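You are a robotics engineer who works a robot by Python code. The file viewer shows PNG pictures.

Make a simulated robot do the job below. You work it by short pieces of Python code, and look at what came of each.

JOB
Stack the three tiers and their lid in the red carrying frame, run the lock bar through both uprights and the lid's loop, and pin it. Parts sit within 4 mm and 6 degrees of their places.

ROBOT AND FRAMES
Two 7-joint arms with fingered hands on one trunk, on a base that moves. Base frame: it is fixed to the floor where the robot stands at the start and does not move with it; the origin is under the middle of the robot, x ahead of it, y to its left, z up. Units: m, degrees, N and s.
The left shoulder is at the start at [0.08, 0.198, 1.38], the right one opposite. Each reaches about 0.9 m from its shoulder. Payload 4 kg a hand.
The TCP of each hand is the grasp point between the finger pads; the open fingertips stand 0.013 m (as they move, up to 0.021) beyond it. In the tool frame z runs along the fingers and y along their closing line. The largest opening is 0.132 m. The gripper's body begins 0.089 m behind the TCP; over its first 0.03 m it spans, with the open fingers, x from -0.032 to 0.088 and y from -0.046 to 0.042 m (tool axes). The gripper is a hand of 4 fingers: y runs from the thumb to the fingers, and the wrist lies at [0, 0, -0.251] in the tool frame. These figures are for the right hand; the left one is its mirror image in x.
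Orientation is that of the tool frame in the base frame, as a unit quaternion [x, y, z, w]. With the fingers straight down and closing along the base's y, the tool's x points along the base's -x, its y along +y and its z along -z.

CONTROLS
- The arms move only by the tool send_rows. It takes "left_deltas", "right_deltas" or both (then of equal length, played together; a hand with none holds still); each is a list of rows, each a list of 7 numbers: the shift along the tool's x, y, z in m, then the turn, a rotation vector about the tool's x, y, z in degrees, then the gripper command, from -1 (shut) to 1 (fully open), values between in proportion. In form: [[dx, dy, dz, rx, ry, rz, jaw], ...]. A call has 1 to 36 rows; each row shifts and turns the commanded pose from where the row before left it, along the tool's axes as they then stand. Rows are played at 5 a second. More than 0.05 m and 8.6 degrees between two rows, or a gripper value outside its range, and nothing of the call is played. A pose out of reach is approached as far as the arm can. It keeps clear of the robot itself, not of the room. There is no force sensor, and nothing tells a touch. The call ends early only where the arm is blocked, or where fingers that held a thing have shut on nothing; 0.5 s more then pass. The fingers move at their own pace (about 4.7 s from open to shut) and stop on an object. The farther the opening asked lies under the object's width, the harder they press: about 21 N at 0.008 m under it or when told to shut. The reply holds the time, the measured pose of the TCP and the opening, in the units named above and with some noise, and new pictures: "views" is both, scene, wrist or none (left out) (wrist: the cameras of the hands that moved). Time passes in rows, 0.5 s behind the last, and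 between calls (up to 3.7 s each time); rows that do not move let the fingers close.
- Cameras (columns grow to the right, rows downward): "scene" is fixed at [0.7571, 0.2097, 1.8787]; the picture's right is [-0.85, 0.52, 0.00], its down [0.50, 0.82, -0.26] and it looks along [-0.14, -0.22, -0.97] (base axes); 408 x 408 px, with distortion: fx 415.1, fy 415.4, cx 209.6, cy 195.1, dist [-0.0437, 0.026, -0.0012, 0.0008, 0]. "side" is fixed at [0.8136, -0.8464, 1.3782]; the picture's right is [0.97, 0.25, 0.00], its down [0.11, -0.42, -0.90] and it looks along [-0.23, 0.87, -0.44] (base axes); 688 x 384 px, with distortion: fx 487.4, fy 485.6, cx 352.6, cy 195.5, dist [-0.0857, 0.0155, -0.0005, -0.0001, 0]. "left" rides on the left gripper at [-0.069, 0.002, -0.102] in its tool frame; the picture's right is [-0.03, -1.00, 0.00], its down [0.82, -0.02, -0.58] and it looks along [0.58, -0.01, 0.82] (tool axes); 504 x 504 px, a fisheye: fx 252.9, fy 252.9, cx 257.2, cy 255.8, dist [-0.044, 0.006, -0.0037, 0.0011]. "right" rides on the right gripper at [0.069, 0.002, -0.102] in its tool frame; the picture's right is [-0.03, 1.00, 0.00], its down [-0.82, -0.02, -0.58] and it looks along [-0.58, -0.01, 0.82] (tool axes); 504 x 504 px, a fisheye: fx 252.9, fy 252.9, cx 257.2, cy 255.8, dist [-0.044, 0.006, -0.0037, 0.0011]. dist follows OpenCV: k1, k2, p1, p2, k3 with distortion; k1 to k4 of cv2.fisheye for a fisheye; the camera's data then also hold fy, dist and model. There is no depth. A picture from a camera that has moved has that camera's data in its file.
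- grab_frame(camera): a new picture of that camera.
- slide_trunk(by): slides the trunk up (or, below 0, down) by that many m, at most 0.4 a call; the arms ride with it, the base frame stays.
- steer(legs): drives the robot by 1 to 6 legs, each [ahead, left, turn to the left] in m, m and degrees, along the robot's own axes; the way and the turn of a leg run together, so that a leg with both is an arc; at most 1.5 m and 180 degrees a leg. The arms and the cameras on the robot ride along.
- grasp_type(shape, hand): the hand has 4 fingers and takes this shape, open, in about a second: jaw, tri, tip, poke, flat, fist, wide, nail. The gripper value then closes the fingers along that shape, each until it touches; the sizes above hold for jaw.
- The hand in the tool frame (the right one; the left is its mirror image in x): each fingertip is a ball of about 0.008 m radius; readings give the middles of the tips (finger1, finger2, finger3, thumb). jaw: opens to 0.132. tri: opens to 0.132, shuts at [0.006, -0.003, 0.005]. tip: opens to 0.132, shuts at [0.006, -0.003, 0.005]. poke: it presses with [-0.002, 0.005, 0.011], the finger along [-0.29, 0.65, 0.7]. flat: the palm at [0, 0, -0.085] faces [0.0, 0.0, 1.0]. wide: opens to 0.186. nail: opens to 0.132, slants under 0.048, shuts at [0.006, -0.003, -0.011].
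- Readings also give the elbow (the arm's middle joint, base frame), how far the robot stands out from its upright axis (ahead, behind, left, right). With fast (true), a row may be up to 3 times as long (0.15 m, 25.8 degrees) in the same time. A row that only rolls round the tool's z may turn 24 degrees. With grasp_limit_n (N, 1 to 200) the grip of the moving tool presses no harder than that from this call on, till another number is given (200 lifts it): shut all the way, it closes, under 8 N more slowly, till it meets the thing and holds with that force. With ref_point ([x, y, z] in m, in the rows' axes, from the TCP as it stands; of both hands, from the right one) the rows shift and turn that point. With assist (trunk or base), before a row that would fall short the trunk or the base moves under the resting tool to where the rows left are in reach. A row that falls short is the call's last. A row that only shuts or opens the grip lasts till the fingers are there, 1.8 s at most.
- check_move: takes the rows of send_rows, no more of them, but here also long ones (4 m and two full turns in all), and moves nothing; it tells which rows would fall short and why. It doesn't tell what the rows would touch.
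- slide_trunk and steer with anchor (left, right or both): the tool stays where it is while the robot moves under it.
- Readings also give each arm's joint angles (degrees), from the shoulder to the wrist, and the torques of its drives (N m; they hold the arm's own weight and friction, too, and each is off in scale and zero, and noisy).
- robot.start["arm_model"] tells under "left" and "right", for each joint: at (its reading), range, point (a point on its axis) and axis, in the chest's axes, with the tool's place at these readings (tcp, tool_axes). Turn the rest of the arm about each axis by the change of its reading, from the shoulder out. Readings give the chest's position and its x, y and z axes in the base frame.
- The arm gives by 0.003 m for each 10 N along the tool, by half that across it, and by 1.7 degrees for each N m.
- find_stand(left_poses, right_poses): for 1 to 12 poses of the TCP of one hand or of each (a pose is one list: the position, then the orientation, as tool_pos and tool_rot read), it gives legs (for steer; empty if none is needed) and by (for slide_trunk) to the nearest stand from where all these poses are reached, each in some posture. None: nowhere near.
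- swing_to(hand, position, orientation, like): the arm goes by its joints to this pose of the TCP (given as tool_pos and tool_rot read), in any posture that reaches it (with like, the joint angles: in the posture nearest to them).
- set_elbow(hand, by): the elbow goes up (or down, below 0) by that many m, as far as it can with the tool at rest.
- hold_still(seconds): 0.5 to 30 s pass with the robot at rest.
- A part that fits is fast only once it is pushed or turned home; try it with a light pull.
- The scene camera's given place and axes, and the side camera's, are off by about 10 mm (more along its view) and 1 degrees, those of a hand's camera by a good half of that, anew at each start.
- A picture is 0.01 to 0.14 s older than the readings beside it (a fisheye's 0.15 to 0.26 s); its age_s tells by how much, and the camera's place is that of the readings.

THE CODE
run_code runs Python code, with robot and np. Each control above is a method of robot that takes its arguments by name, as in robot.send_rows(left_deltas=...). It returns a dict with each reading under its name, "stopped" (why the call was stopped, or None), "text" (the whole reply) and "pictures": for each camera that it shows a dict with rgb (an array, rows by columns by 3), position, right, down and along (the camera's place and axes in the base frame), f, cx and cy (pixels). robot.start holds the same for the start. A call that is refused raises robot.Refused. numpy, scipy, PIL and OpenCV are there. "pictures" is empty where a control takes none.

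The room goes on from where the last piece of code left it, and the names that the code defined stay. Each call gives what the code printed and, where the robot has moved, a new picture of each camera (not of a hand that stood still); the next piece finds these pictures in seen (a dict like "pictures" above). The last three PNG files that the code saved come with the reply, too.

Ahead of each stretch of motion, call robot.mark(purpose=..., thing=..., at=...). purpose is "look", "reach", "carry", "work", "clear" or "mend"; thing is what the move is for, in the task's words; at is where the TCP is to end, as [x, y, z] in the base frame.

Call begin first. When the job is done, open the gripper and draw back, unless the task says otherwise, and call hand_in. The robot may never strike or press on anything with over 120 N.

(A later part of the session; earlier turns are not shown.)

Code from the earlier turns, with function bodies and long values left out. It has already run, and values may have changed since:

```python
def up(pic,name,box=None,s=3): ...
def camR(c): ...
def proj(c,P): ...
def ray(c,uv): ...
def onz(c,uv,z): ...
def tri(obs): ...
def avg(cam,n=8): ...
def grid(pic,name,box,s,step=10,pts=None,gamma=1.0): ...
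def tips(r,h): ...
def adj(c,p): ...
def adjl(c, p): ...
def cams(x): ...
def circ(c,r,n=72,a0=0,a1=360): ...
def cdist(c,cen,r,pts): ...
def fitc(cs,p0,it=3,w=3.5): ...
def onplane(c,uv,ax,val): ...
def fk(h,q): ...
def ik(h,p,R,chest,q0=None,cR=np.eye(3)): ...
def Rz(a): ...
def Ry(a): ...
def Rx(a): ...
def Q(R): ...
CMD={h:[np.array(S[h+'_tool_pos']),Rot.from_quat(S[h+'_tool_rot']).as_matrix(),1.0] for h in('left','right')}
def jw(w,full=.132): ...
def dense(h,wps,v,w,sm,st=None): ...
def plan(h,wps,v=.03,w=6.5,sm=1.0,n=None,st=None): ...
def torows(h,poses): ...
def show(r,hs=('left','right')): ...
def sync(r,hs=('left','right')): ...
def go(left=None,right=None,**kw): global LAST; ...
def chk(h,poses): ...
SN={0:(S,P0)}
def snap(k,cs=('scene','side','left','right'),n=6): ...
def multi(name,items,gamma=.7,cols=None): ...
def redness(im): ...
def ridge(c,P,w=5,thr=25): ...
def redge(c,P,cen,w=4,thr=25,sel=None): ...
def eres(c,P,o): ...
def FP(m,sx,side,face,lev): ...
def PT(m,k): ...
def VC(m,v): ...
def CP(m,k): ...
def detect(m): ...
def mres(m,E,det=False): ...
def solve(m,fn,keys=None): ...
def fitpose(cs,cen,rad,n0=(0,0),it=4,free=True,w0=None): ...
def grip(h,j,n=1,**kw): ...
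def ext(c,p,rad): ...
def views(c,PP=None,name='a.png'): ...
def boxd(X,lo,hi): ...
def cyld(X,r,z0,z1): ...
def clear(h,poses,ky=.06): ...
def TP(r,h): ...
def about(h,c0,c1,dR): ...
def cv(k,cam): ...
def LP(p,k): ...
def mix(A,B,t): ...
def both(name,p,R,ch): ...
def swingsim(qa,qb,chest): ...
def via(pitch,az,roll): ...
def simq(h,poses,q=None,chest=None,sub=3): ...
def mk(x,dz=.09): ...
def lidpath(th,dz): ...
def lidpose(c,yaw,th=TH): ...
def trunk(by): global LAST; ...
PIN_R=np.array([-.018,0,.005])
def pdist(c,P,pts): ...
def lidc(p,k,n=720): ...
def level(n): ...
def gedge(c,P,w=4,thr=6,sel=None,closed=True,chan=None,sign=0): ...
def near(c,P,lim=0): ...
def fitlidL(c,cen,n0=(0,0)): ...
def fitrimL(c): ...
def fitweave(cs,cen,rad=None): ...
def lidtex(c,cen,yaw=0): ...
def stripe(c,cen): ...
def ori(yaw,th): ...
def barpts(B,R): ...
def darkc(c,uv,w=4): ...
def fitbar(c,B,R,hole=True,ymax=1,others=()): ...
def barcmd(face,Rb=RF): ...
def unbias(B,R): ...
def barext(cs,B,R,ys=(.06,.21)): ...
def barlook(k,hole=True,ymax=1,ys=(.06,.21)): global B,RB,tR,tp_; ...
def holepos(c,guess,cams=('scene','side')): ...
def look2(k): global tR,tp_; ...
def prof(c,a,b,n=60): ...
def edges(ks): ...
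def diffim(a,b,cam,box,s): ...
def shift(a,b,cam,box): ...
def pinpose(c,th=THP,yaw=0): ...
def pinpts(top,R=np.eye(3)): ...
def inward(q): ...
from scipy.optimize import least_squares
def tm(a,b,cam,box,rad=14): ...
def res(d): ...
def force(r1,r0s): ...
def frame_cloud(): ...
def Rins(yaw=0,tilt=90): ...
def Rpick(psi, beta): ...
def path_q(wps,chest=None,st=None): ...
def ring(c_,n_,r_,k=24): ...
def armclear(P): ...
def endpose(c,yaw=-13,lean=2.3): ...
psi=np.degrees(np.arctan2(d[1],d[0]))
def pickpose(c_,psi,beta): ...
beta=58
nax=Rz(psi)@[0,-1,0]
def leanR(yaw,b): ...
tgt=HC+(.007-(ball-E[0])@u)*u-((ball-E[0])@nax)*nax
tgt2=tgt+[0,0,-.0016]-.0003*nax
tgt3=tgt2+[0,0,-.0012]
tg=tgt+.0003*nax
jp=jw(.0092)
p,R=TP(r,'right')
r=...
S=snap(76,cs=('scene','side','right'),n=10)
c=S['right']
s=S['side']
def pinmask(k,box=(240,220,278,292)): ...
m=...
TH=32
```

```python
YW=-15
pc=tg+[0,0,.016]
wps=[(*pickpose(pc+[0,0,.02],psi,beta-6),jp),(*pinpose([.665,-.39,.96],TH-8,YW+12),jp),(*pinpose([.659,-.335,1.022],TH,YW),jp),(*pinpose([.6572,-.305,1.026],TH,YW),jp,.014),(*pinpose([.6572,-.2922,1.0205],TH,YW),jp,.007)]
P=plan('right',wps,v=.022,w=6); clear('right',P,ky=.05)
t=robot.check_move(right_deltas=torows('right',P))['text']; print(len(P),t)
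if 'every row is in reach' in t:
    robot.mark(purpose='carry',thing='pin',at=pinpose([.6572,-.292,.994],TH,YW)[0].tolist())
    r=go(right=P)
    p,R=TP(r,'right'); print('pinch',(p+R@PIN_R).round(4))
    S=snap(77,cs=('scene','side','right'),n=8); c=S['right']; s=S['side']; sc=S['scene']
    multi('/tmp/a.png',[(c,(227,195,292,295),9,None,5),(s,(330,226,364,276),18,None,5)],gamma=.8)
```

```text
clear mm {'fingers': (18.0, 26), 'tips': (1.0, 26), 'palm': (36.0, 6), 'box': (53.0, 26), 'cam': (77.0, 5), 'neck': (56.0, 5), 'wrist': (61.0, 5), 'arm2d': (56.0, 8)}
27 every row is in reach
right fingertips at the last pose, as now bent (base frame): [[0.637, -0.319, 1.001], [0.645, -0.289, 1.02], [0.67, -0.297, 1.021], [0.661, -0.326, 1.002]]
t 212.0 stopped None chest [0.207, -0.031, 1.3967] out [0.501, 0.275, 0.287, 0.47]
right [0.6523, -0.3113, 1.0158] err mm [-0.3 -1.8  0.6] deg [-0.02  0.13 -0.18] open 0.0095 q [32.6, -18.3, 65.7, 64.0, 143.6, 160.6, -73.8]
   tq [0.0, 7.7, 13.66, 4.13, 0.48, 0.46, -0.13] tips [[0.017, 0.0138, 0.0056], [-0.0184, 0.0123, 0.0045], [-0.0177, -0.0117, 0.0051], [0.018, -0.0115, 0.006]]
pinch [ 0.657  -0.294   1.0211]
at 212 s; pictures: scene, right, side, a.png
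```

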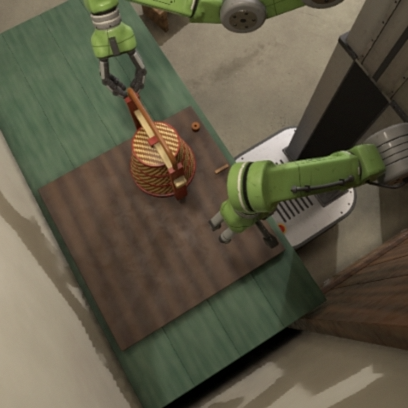

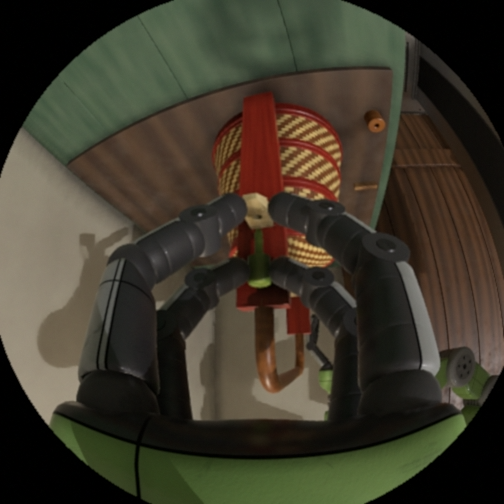

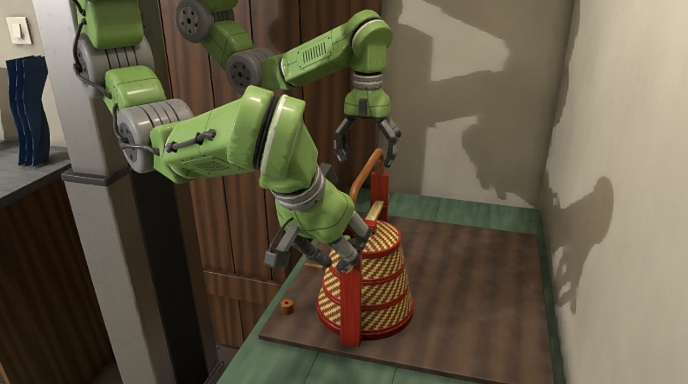

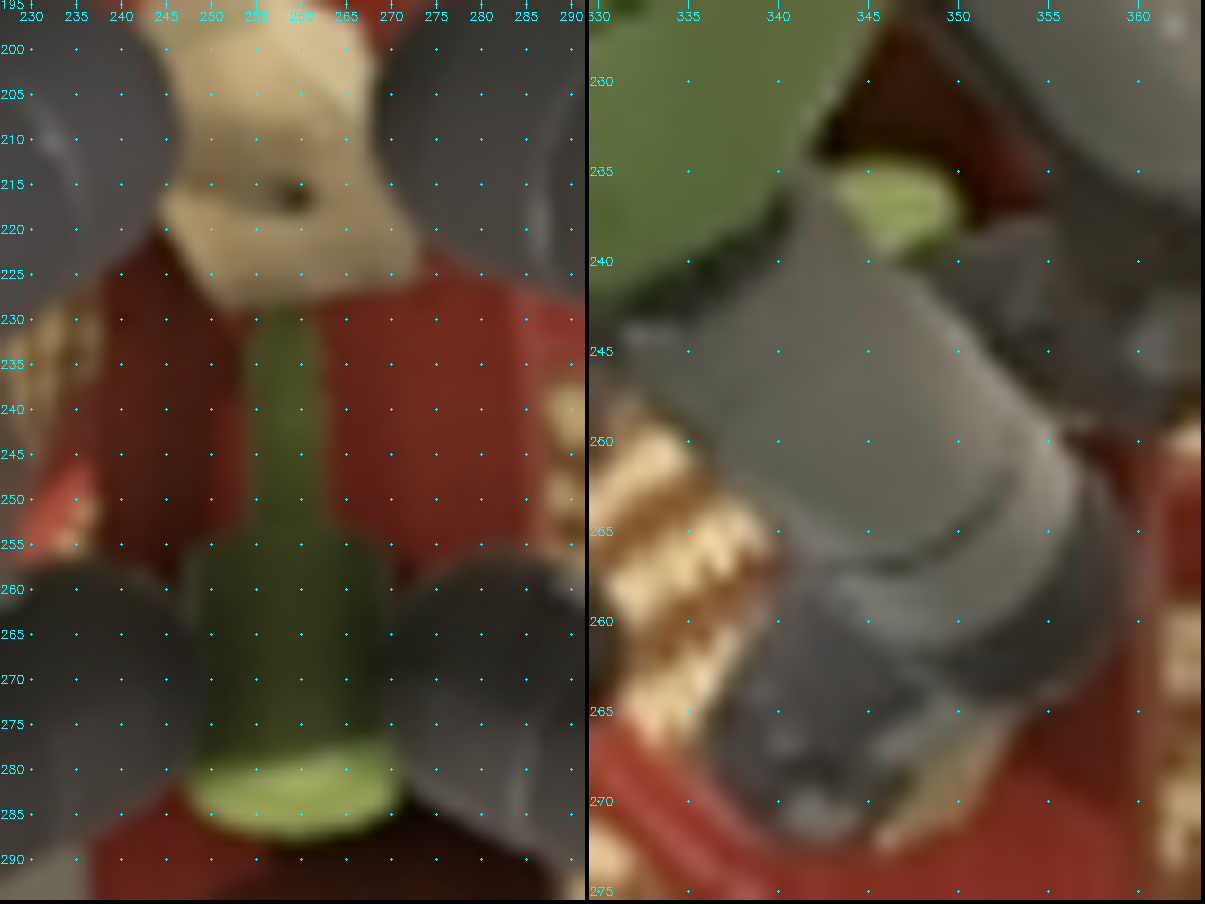

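```python
s76=cv(76,'side')
Hh=onplane(s76,(346.7,262.2),1,-.2894)[0]; print('hole',Hh.round(4))
def anchor(c,uv):
    # shift the hand camera across its ray so that it sees the hole where the side camera puts it
    d=ray(c,uv)[0]; e=Hh-c['position']; c2=dict(c); c2['position']=c['position']+(e-d*(e@d)); return c2
c2=anchor(c,(257.0,216.0)); print('cam shift',((c2['position']-c['position'])*1000).round(1))
T=tri([(c2,(259.3,282.7)),(s,(345.5,237.3))]); print('head top rel hole',((T[0]-Hh)*1000).round(1),T[1])
print('pinch rel hole (reading)',((p+R@PIN_R-Hh)*1000).round(1),' by cam',((c2['position']+R@(np.array(PIN_R)-[.0665,.0025,-.1024])-Hh)*1000).round(1))
d=ray(c2,(257.9,227.8))[0]
for dy in(-3,-2,-1,0,1,2):
    X=onplane(c2,(257.9,227.8),1,Hh[1]+dy/1000)[0]; print(dy,((X-Hh)*1000).round(1),'len',(np.linalg.norm(X-T[0])*1000).round(1))
multi('/tmp/a.png',[(c,(242,205,277,240),22,None,5),(c,(242,262,277,297),22,None,5)],gamma=.7)
multi('/tmp/b.png',[(s,(338,229,356,244),40,None,5),(cv(52,'side'),(338,229,356,244),40,None,5),(sc,(112,80,142,106),22,None,5),(cv(52,'scene'),(112,80,142,106),22,None,5)],gamma=.8,cols=2)
```

```text
hole [ 0.6585 -0.2894  0.9851]
cam shift [0.9 0.3 0.9]
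head top rel hole [-1.2 -1.8 43.3] [array([-0.1, -0.1]), array([-0., -0.])]
pinch rel hole (reading) [-1.5 -4.6 36. ]  by cam [-0.1 -4.9 36.3]
-3 [-1.3 -3.  10.2] len 33.1
-2 [-1.  -2.   9.6] len 33.7
-1 [-0.7 -1.   9.1] len 34.3
0 [-0.4  0.   8.5] len 34.9
1 [-0.2  1.   7.9] len 35.6
2 [0.1 2.  7.3] len 36.2
at 212 s; pictures: a.png, b.png
```

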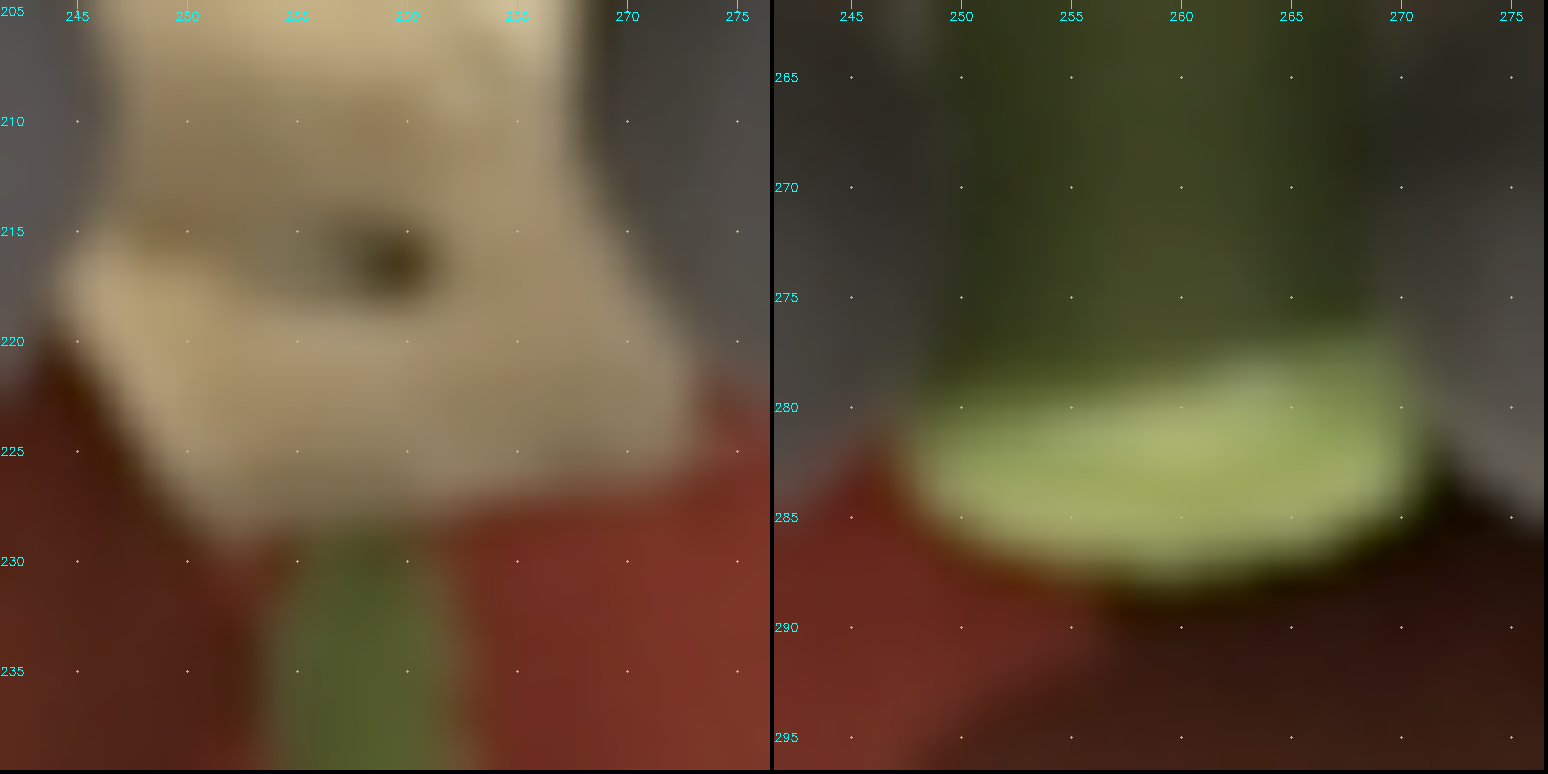

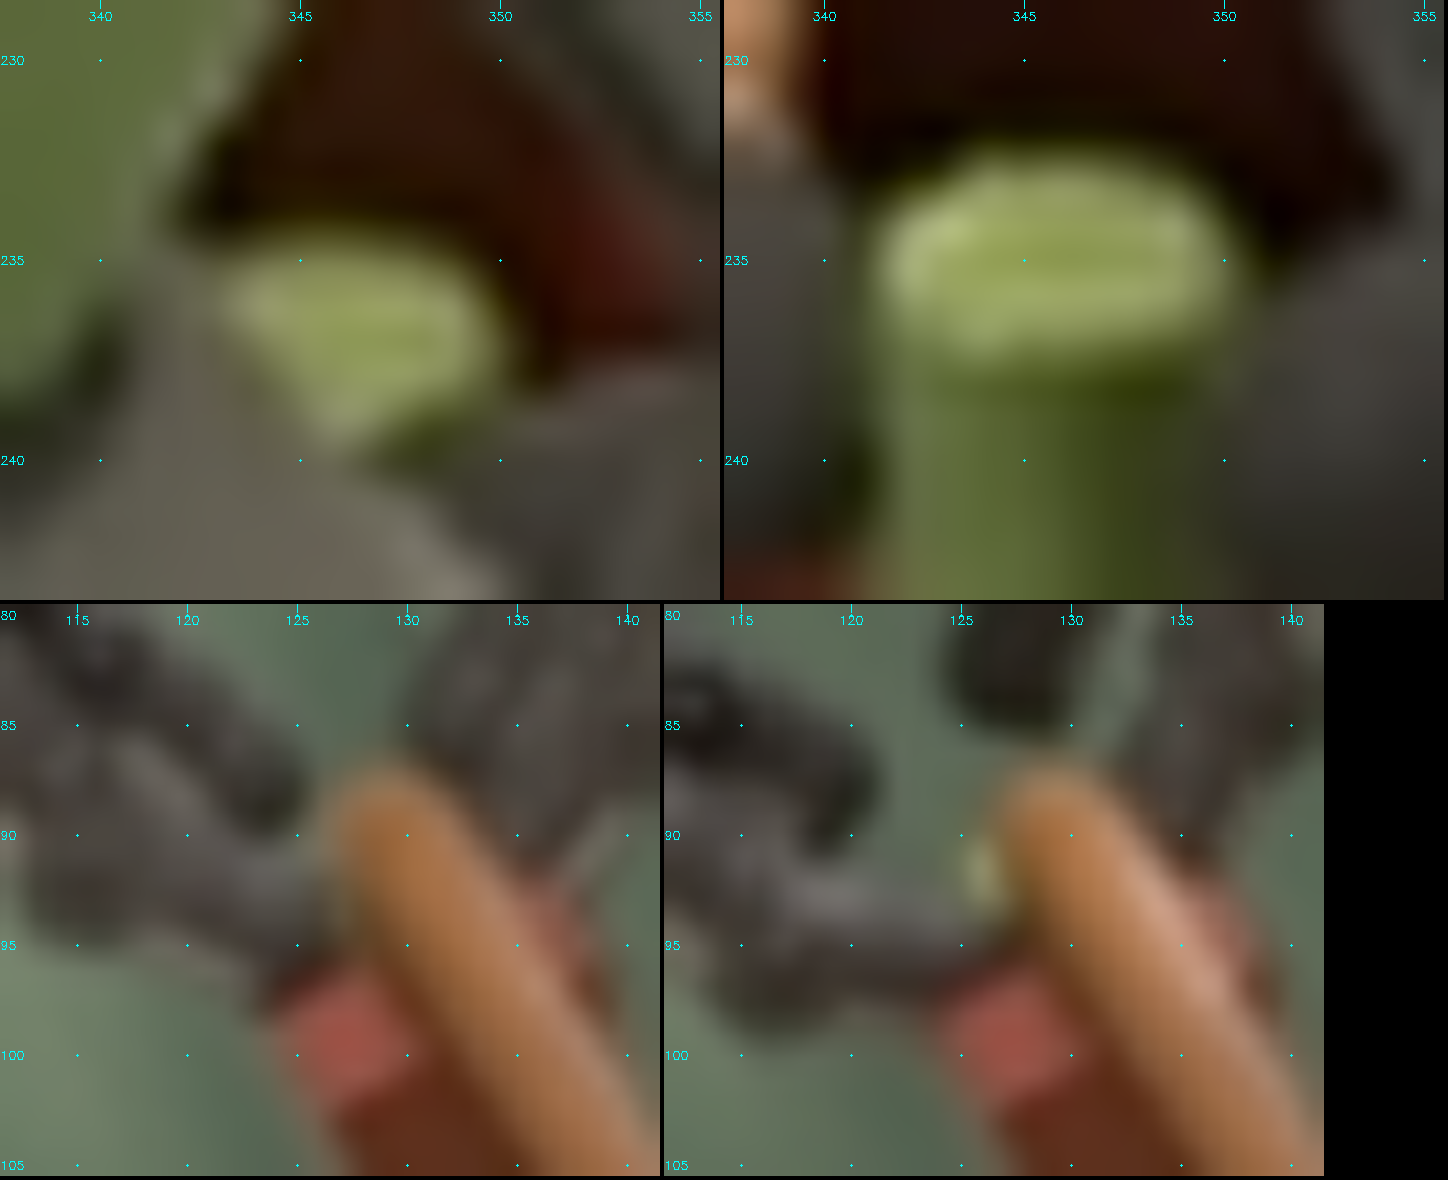

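```python
CP=np.array([.6572,-.2922,1.0205])
def mv(d,n,jaw=None,**kw):
    global CP
    d=np.array(d)/1000; fs=[.5-.5*np.cos(np.pi*(k/n*.8+.1)) for k in range(n+1)]; fs=(np.array(fs[1:])-fs[0])/(fs[-1]-fs[0])
    r=go(right=[(*pinpose(CP+d*f,TH,YW),jp if jaw is None else jaw) for f in fs],**kw); CP=CP+d
    p,R=TP(r,'right'); print('pinch rel hole',((p+R@PIN_R-Hh)*1000).round(1),'force',force(r,[SN[77][0]])[0]); return r
def look(k):
    global S,c,s,sc
    S=snap(k,cs=('scene','side','right'),n=8); c=S['right']; s=S['side']; sc=S['scene']
    print('side head',tm(77,k,'side',(338,232,353,244),20),'pin in hand',tm(77,k,'right',(249,275,270,289),6),'scene',tm(77,k,'scene',(95,35,135,60),14))
    multi('/tmp/a.png',[(c,(227,200,292,300),8,None,5),(c,(240,212,276,252),20,None,5),(s,(336,228,360,268),14,None,5)],gamma=.7)
r=mv([.8,1.5,-7.5],4); look(78)
```

```text
t 213.1 stopped None chest [0.2071, -0.031, 1.3966] out [0.502, 0.275, 0.287, 0.469]
right [0.6533, -0.3095, 1.0073] err mm [-0.1 -1.5 -0.4] deg [ 0.13 -0.03 -0.3 ] open 0.0085 q [32.4, -17.3, 63.1, 65.1, 145.1, 158.8, -72.3]
   tq [-0.15, 7.48, 13.5, 4.54, 0.51, 0.36, -0.03] tips [[0.017, 0.0138, 0.0056], [-0.0181, 0.0119, 0.0046], [-0.0177, -0.0123, 0.006], [0.018, -0.0115, 0.006]]
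pinch rel hole [-0.5 -2.8 27.5] force [-0.4  0.3  0.2]
side head (array([1.8333, 4.5   ]), 0.962) pin in hand (array([-1.5   , -0.3333]), 0.993) scene (array([0.1667, 2.8333]), 0.995)
at 213 s; pictures: scene, right, side, a.png
```

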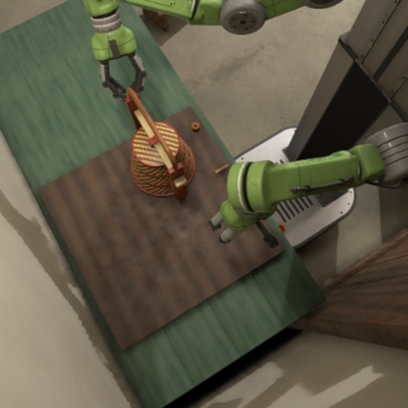

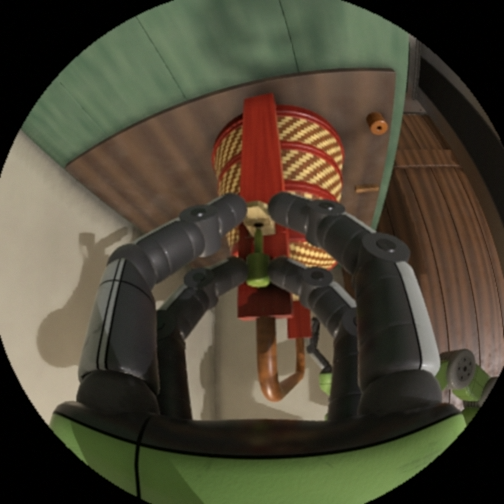

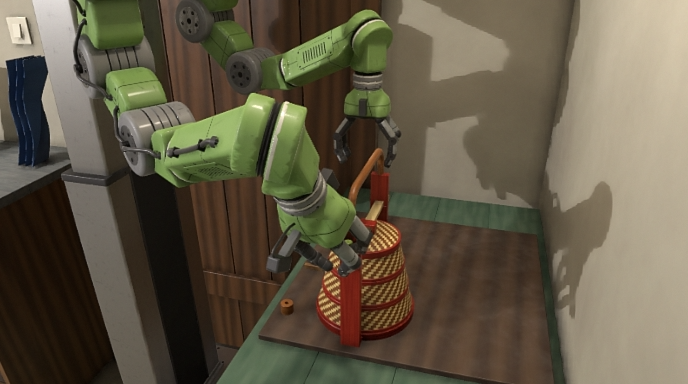

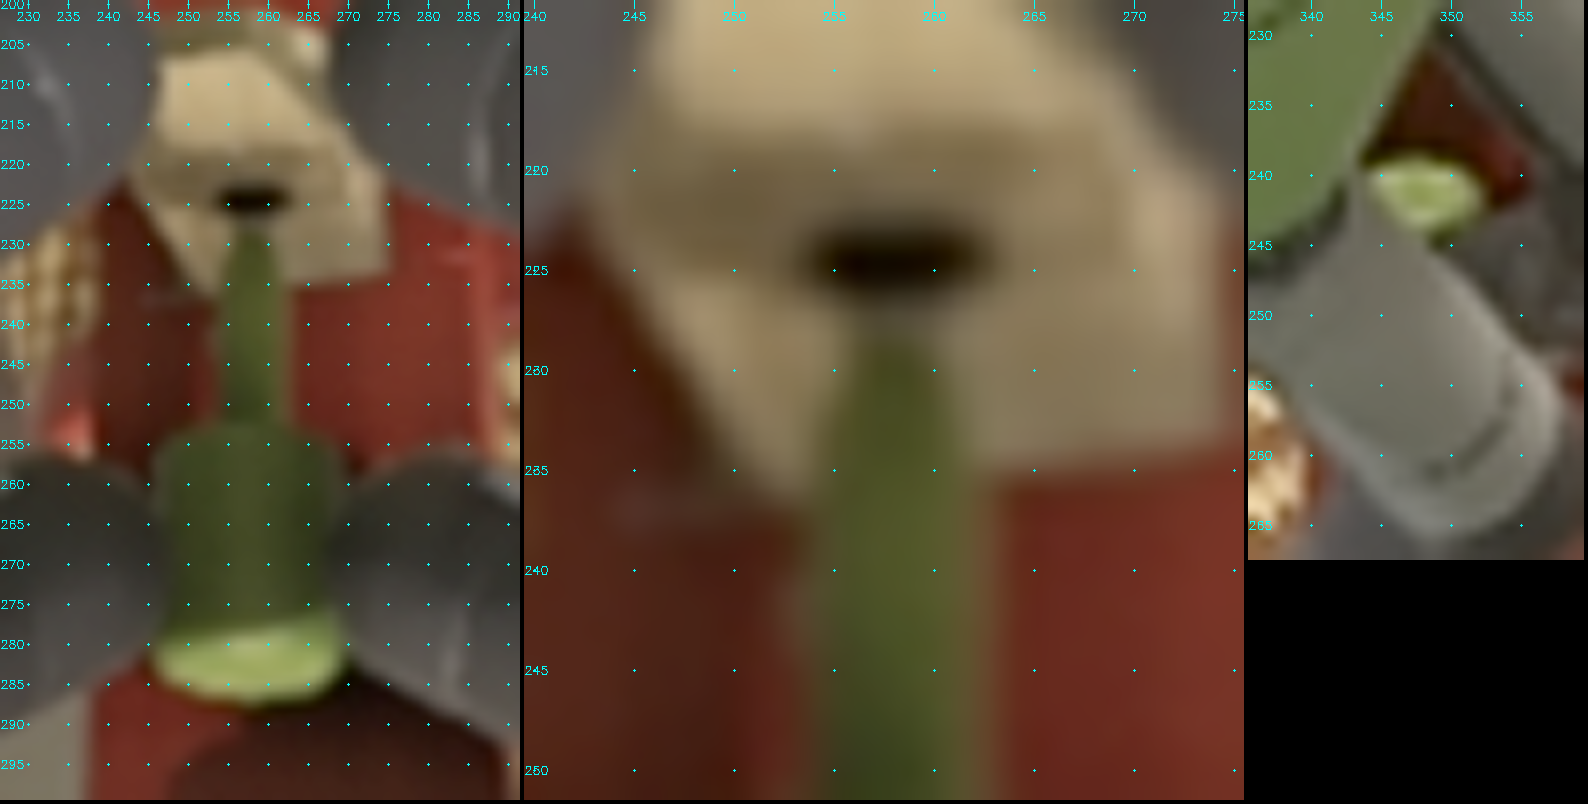

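```python
c2=anchor(c,(258.3,224.6)); print('cam shift',((c2['position']-c['position'])*1000).round(1))
T=tri([(c2,(257.8,282.4)),(s,(347.45,241.8))]); print('head top rel hole',((T[0]-Hh)*1000).round(1),T[1])
for dy in(-2,-1,0,1,2):
    X=onplane(c2,(258.0,227.9),1,Hh[1]+dy/1000)[0]; print(dy,((X-Hh)*1000).round(1),'len',(np.linalg.norm(X-T[0])*1000).round(1))
c77=cv(77,'right'); Ht=Hh+[0,0,.043]; Hs=np.array([.64,-.36,1.11])
def res(d): return np.r_[(proj(c77,Hh-d)-proj(c77,Hh))[0]-[1.3,8.4],(proj(s,Ht+d)-proj(s,Ht))[0]-tm(77,78,'side',(325,240,358,266),10)[0]*.92,(proj(sc,Hs+d)-proj(sc,Hs))[0]-[.17,2.83]]
o=least_squares(res,np.zeros(3),x_scale=1e-3); print('hand moved',(o.x*1000).round(1),o.fun.round(2))
```

```text
cam shift [1.4 0.6 1.7]
head top rel hole [ 1.1  0.  35.4] [array([-0.3, -0.4]), array([-0.1, -0.2])]
-2 [-0.3 -2.   3.4] len 32.1
-1 [-0.1 -1.   2.8] len 32.6
0 [0.2 0.  2.2] len 33.2
1 [0.5 1.  1.6] len 33.7
2 [0.8 2.  1.1] len 34.4
hand moved [ 1.3  1.6 -7.3] [ 0.25  0.29 -0.17 -0.8   0.35  0.05]
at 213 s; pictures: none, as the robot has not moved
```

```python
robot.mark(purpose='work',thing='pin',at=pinpose([.6575,-.2908,.995],TH,YW)[0].tolist())
r=mv([-.4,-.1,-5.2],4); look(79)
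```

```text
t 214.3 stopped None chest [0.2071, -0.031, 1.3967] out [0.503, 0.275, 0.287, 0.469]
right [0.6552, -0.3083, 1.0031] err mm [ 2.2 -0.2  0.6] deg [ 0.13 -0.03 -0.3 ] open 0.009 q [32.4, -16.9, 61.5, 65.9, 146.1, 157.6, -71.4]
   tq [-0.03, 6.87, 13.5, 4.49, 0.46, 0.38, -0.06] tips [[0.017, 0.0138, 0.0056], [-0.0178, 0.0133, 0.0049], [-0.0181, -0.0126, 0.0055], [0.018, -0.0115, 0.006]]
pinch rel hole [ 1.4 -1.6 23.3] force [-3.   0.2  1.1]
side head (array([1.6667, 8.    ]), 0.913) pin in hand (array([-0.6667, -0.3333]), 0.991) scene (array([1. , 4.5]), 0.993)
at 214 s; pictures: scene, right, side, a.png
```

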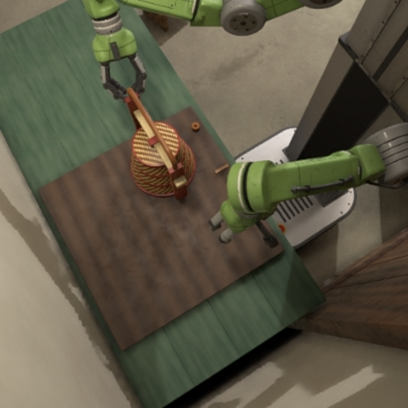

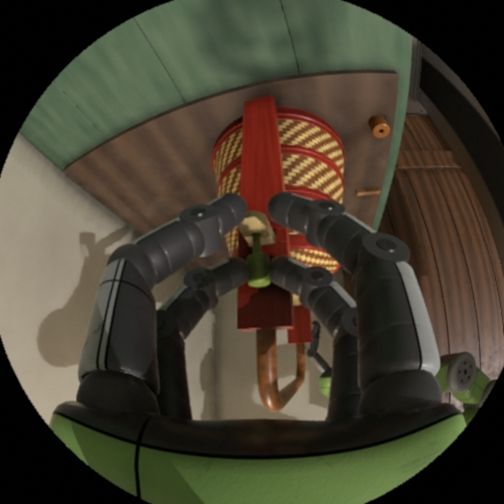

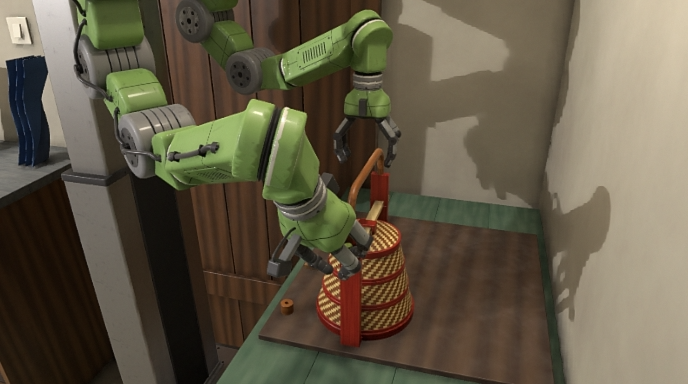

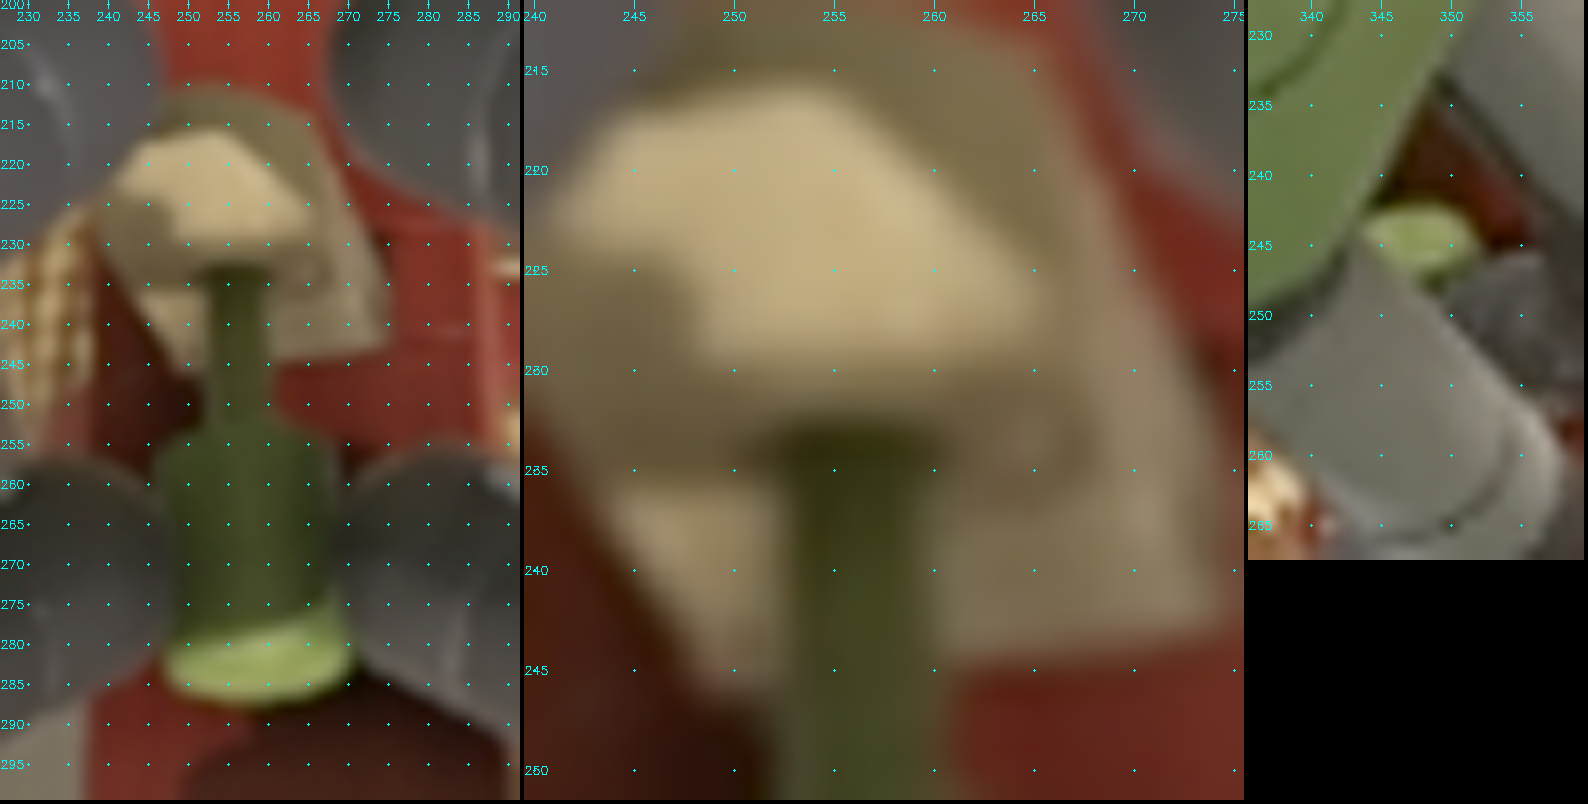

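```python
r=mv([.1,-.4,-8],6); look(80)
```

```text
t 215.8 stopped None chest [0.2071, -0.031, 1.3967] out [0.502, 0.275, 0.287, 0.469]
right [0.654, -0.3099, 0.9946] err mm [ 0.9 -1.4  0.1] deg [ 0.13 -0.03 -0.3 ] open 0.0087 q [32.4, -16.4, 59.7, 66.5, 147.3, 156.0, -70.5]
   tq [-0.18, 6.96, 13.26, 4.64, 0.54, 0.35, -0.03] tips [[0.017, 0.0138, 0.0056], [-0.0178, 0.0133, 0.0049], [-0.0177, -0.0128, 0.0057], [0.018, -0.0115, 0.006]]
pinch rel hole [ 0.2 -3.2 14.8] force [-1.9  0.5  0.5]
side head (array([ 1.3333, 12.6667]), 0.863) pin in hand (array([-1. , -0.5]), 0.988) scene (array([1.6667, 6.3333]), 0.988)
at 216 s; pictures: scene, right, side, a.png
```

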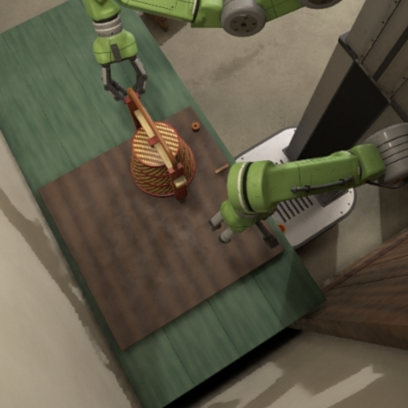

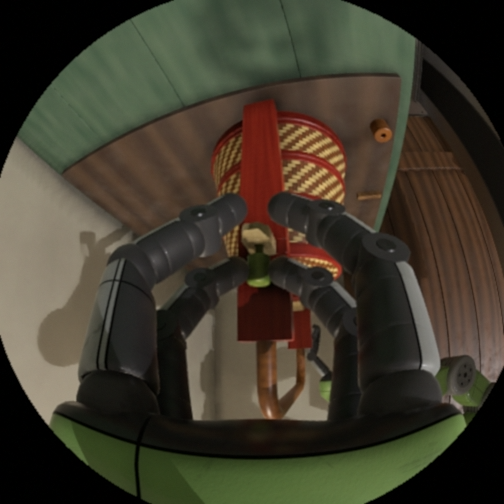

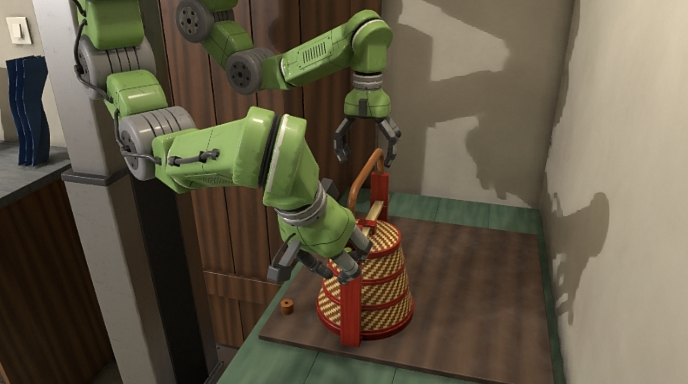

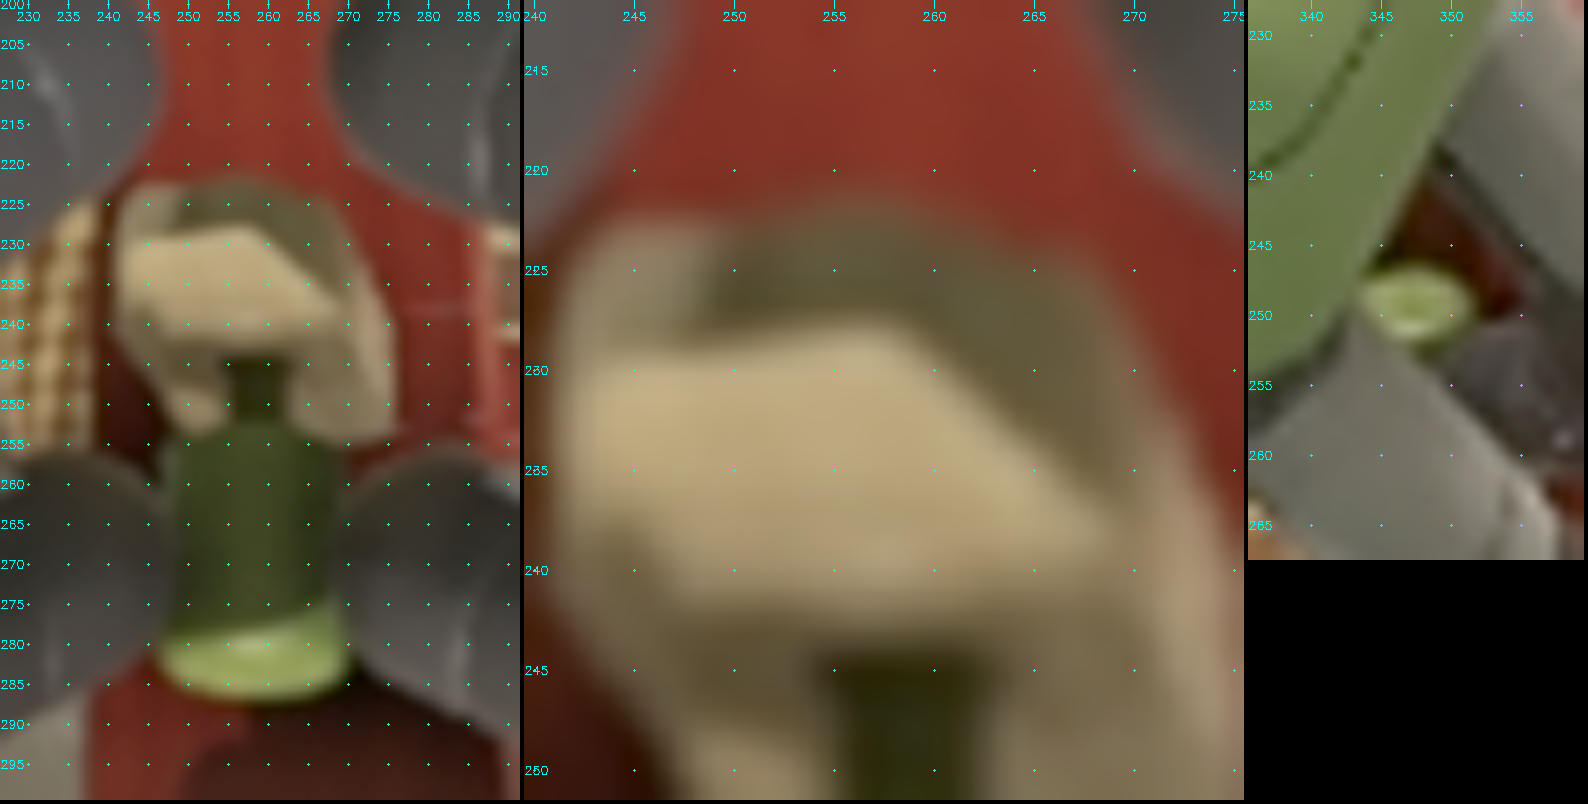

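```python
r=mv([0,-.1,-7.6],6); look(81)
multi('/tmp/b.png',[(c,(228,205,290,295),11,None,5),(s,(325,235,375,290),16,None,5)],gamma=.6)
```

```text
t 217.6 stopped None chest [0.2069, -0.0309, 1.3967] out [0.502, 0.275, 0.287, 0.469]
right [0.6537, -0.3092, 0.9865] err mm [ 0.6 -0.6 -0.4] deg [ 0.13 -0.03 -0.3 ] open 0.0082 q [32.4, -15.8, 57.8, 67.1, 148.7, 154.2, -69.3]
   tq [-0.05, 7.39, 13.02, 4.0, 0.37, 0.32, -0.08] tips [[0.017, 0.0138, 0.0056], [-0.0179, 0.0121, 0.0054], [-0.0177, -0.0128, 0.0057], [0.018, -0.0115, 0.006]]
pinch rel hole [-0.1 -2.5  6.7] force [ 0.5  0.1 -1.4]
side head (array([ 2.1667, 16.3333]), 0.787) pin in hand (array([-2.    , -0.6667]), 0.986) scene (array([2.1667, 8.5   ]), 0.983)
at 218 s; pictures: scene, right, side, a.png, b.png
```

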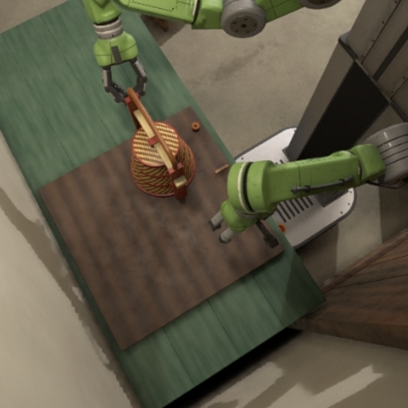

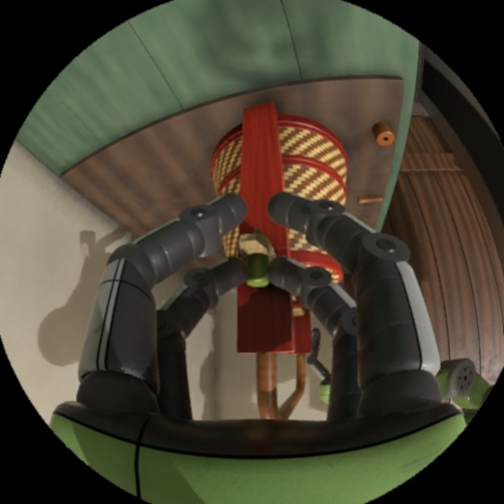

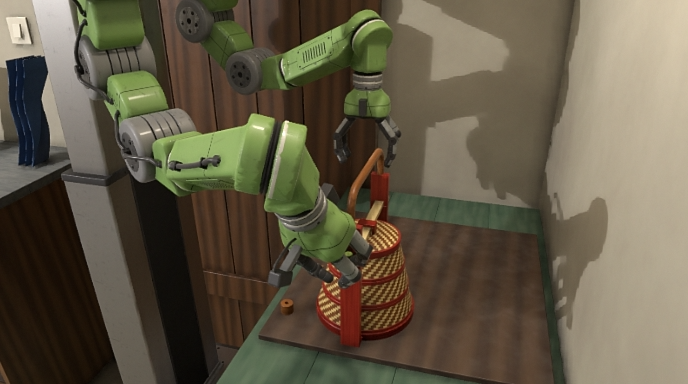

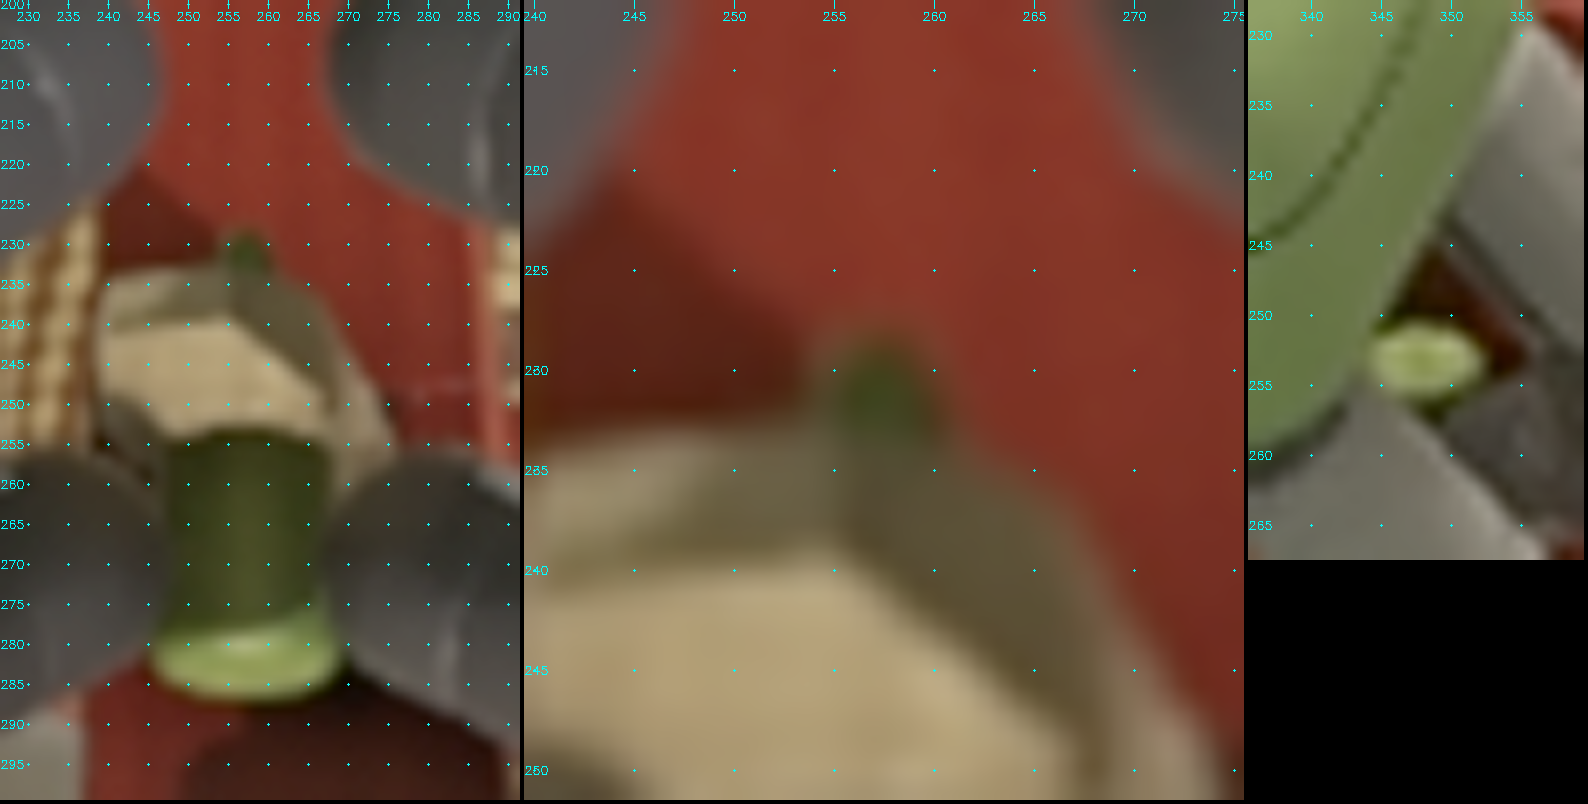

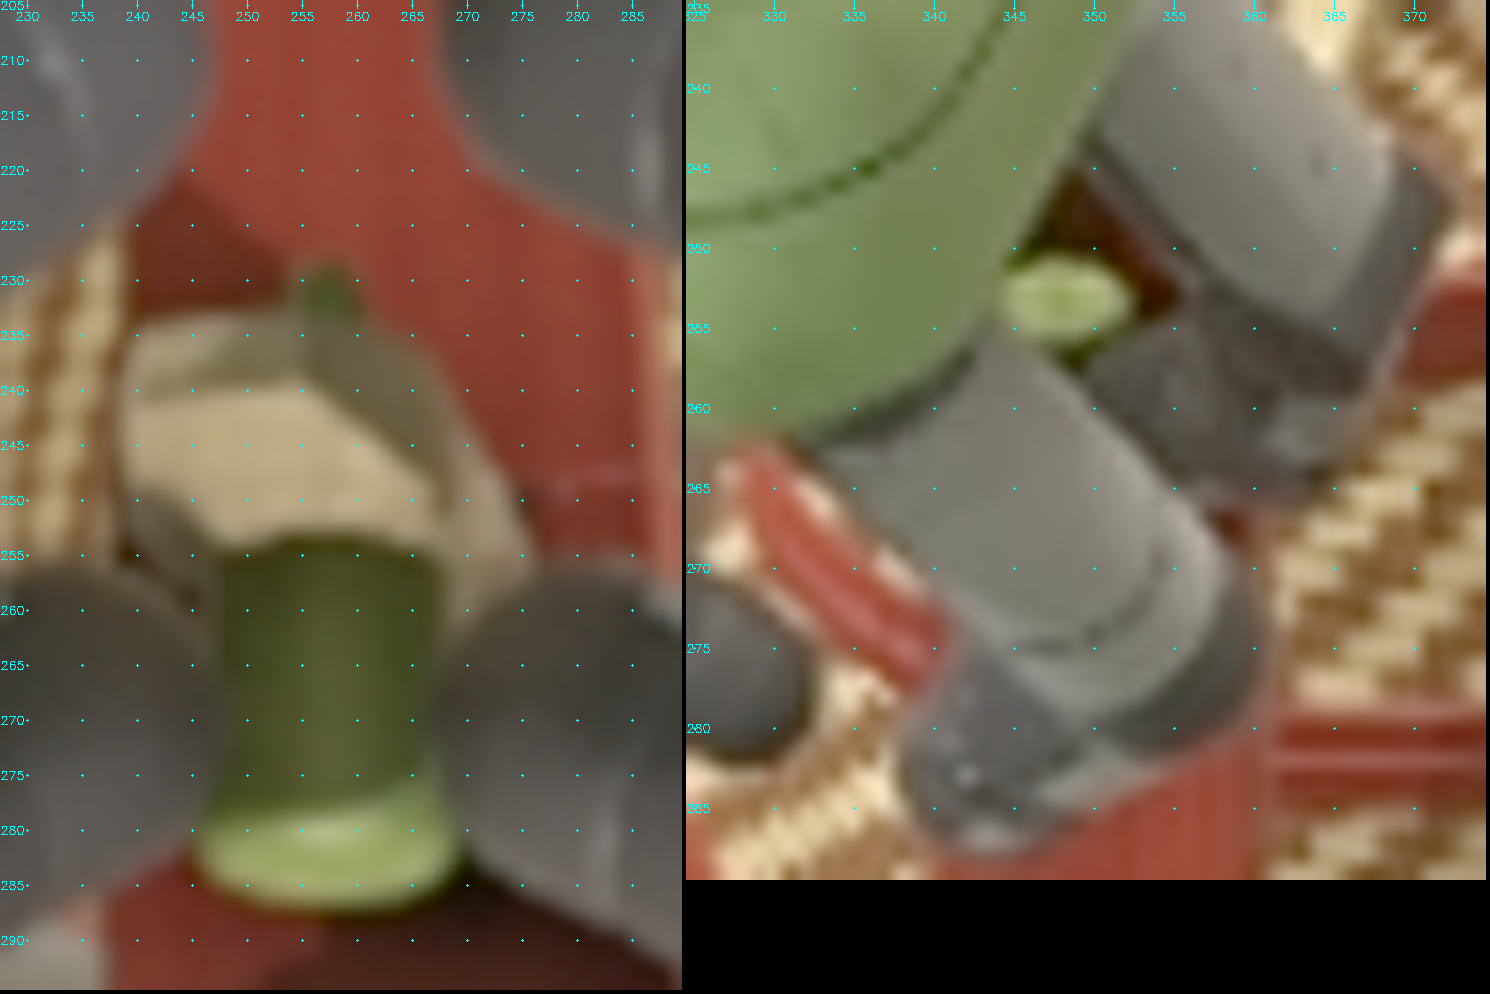

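```python
back=Rz(YW)@[0,-1,0]
wps=[(*pinpose(CP+.012*back+[0,0,.006],TH,YW),jw(.022),.008),(*pinpose(CP+.04*back+[0,0,.018],TH,YW),jw(.022),.018),(*pinpose([.605,-.385,1.03],TH,YW),jw(.075))]
P=[(CMD['right'][0],CMD['right'][1],jw(.022))]*2+plan('right',wps,v=.025)
clear('right',P[3:],ky=.07); q=simq('right',P); print(inward(q).max(),q[-1].round())
t=robot.check_move(right_deltas=torows('right',P))['text']; print(len(P),t)
if 'every row is in reach' in t and inward(q).max()<.063:
    robot.mark(purpose='clear',thing='pin',at=P[-1][0].tolist())
    r=go(right=P)
    S=snap(82,n=10); c=S['right']; s=S['side']; sc=S['scene']
    multi('/tmp/a.png',[(s,(325,235,375,290),14,None,5),(s,(300,140,430,360),4,None,20),(sc,(115,80,215,210),6,None,10)],gamma=.75)
```

```text
clear mm {'fingers': (22.0, 0), 'tips': (0.0, 0), 'palm': (51.0, 0), 'box': (40.0, 0), 'cam': (84.0, 0), 'neck': (77.0, 0), 'wrist': (127.0, 0), 'arm2d': (94.0, 0)}
0.043 [ 47. -21.  85.  40. 133. 167. -98.]
11 every row is in reach
right fingertips at the last pose, as now bent (base frame): [[0.585, -0.412, 1.011], [0.593, -0.383, 1.031], [0.618, -0.389, 1.03], [0.609, -0.419, 1.012]]
t 220.7 stopped None chest [0.2069, -0.0312, 1.3967] out [0.468, 0.275, 0.287, 0.56]
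right [0.6001, -0.4039, 1.0245] err mm [-0.3 -1.6 -0.2] deg [ 0.13 -0.03 -0.3 ] open 0.0753 q [47.5, -20.9, 85.9, 38.6, 135.4, 165.0, -96.3]
   tq [-0.41, 7.59, 14.51, 4.22, 0.34, 0.43, -0.02] tips [[0.0175, 0.0452, 0.0058], [-0.0182, 0.0451, 0.0058], [-0.018, -0.0444, 0.0055], [0.0186, -0.0447, 0.0052]]
at 221 s; pictures: scene, right, side, a.png
```

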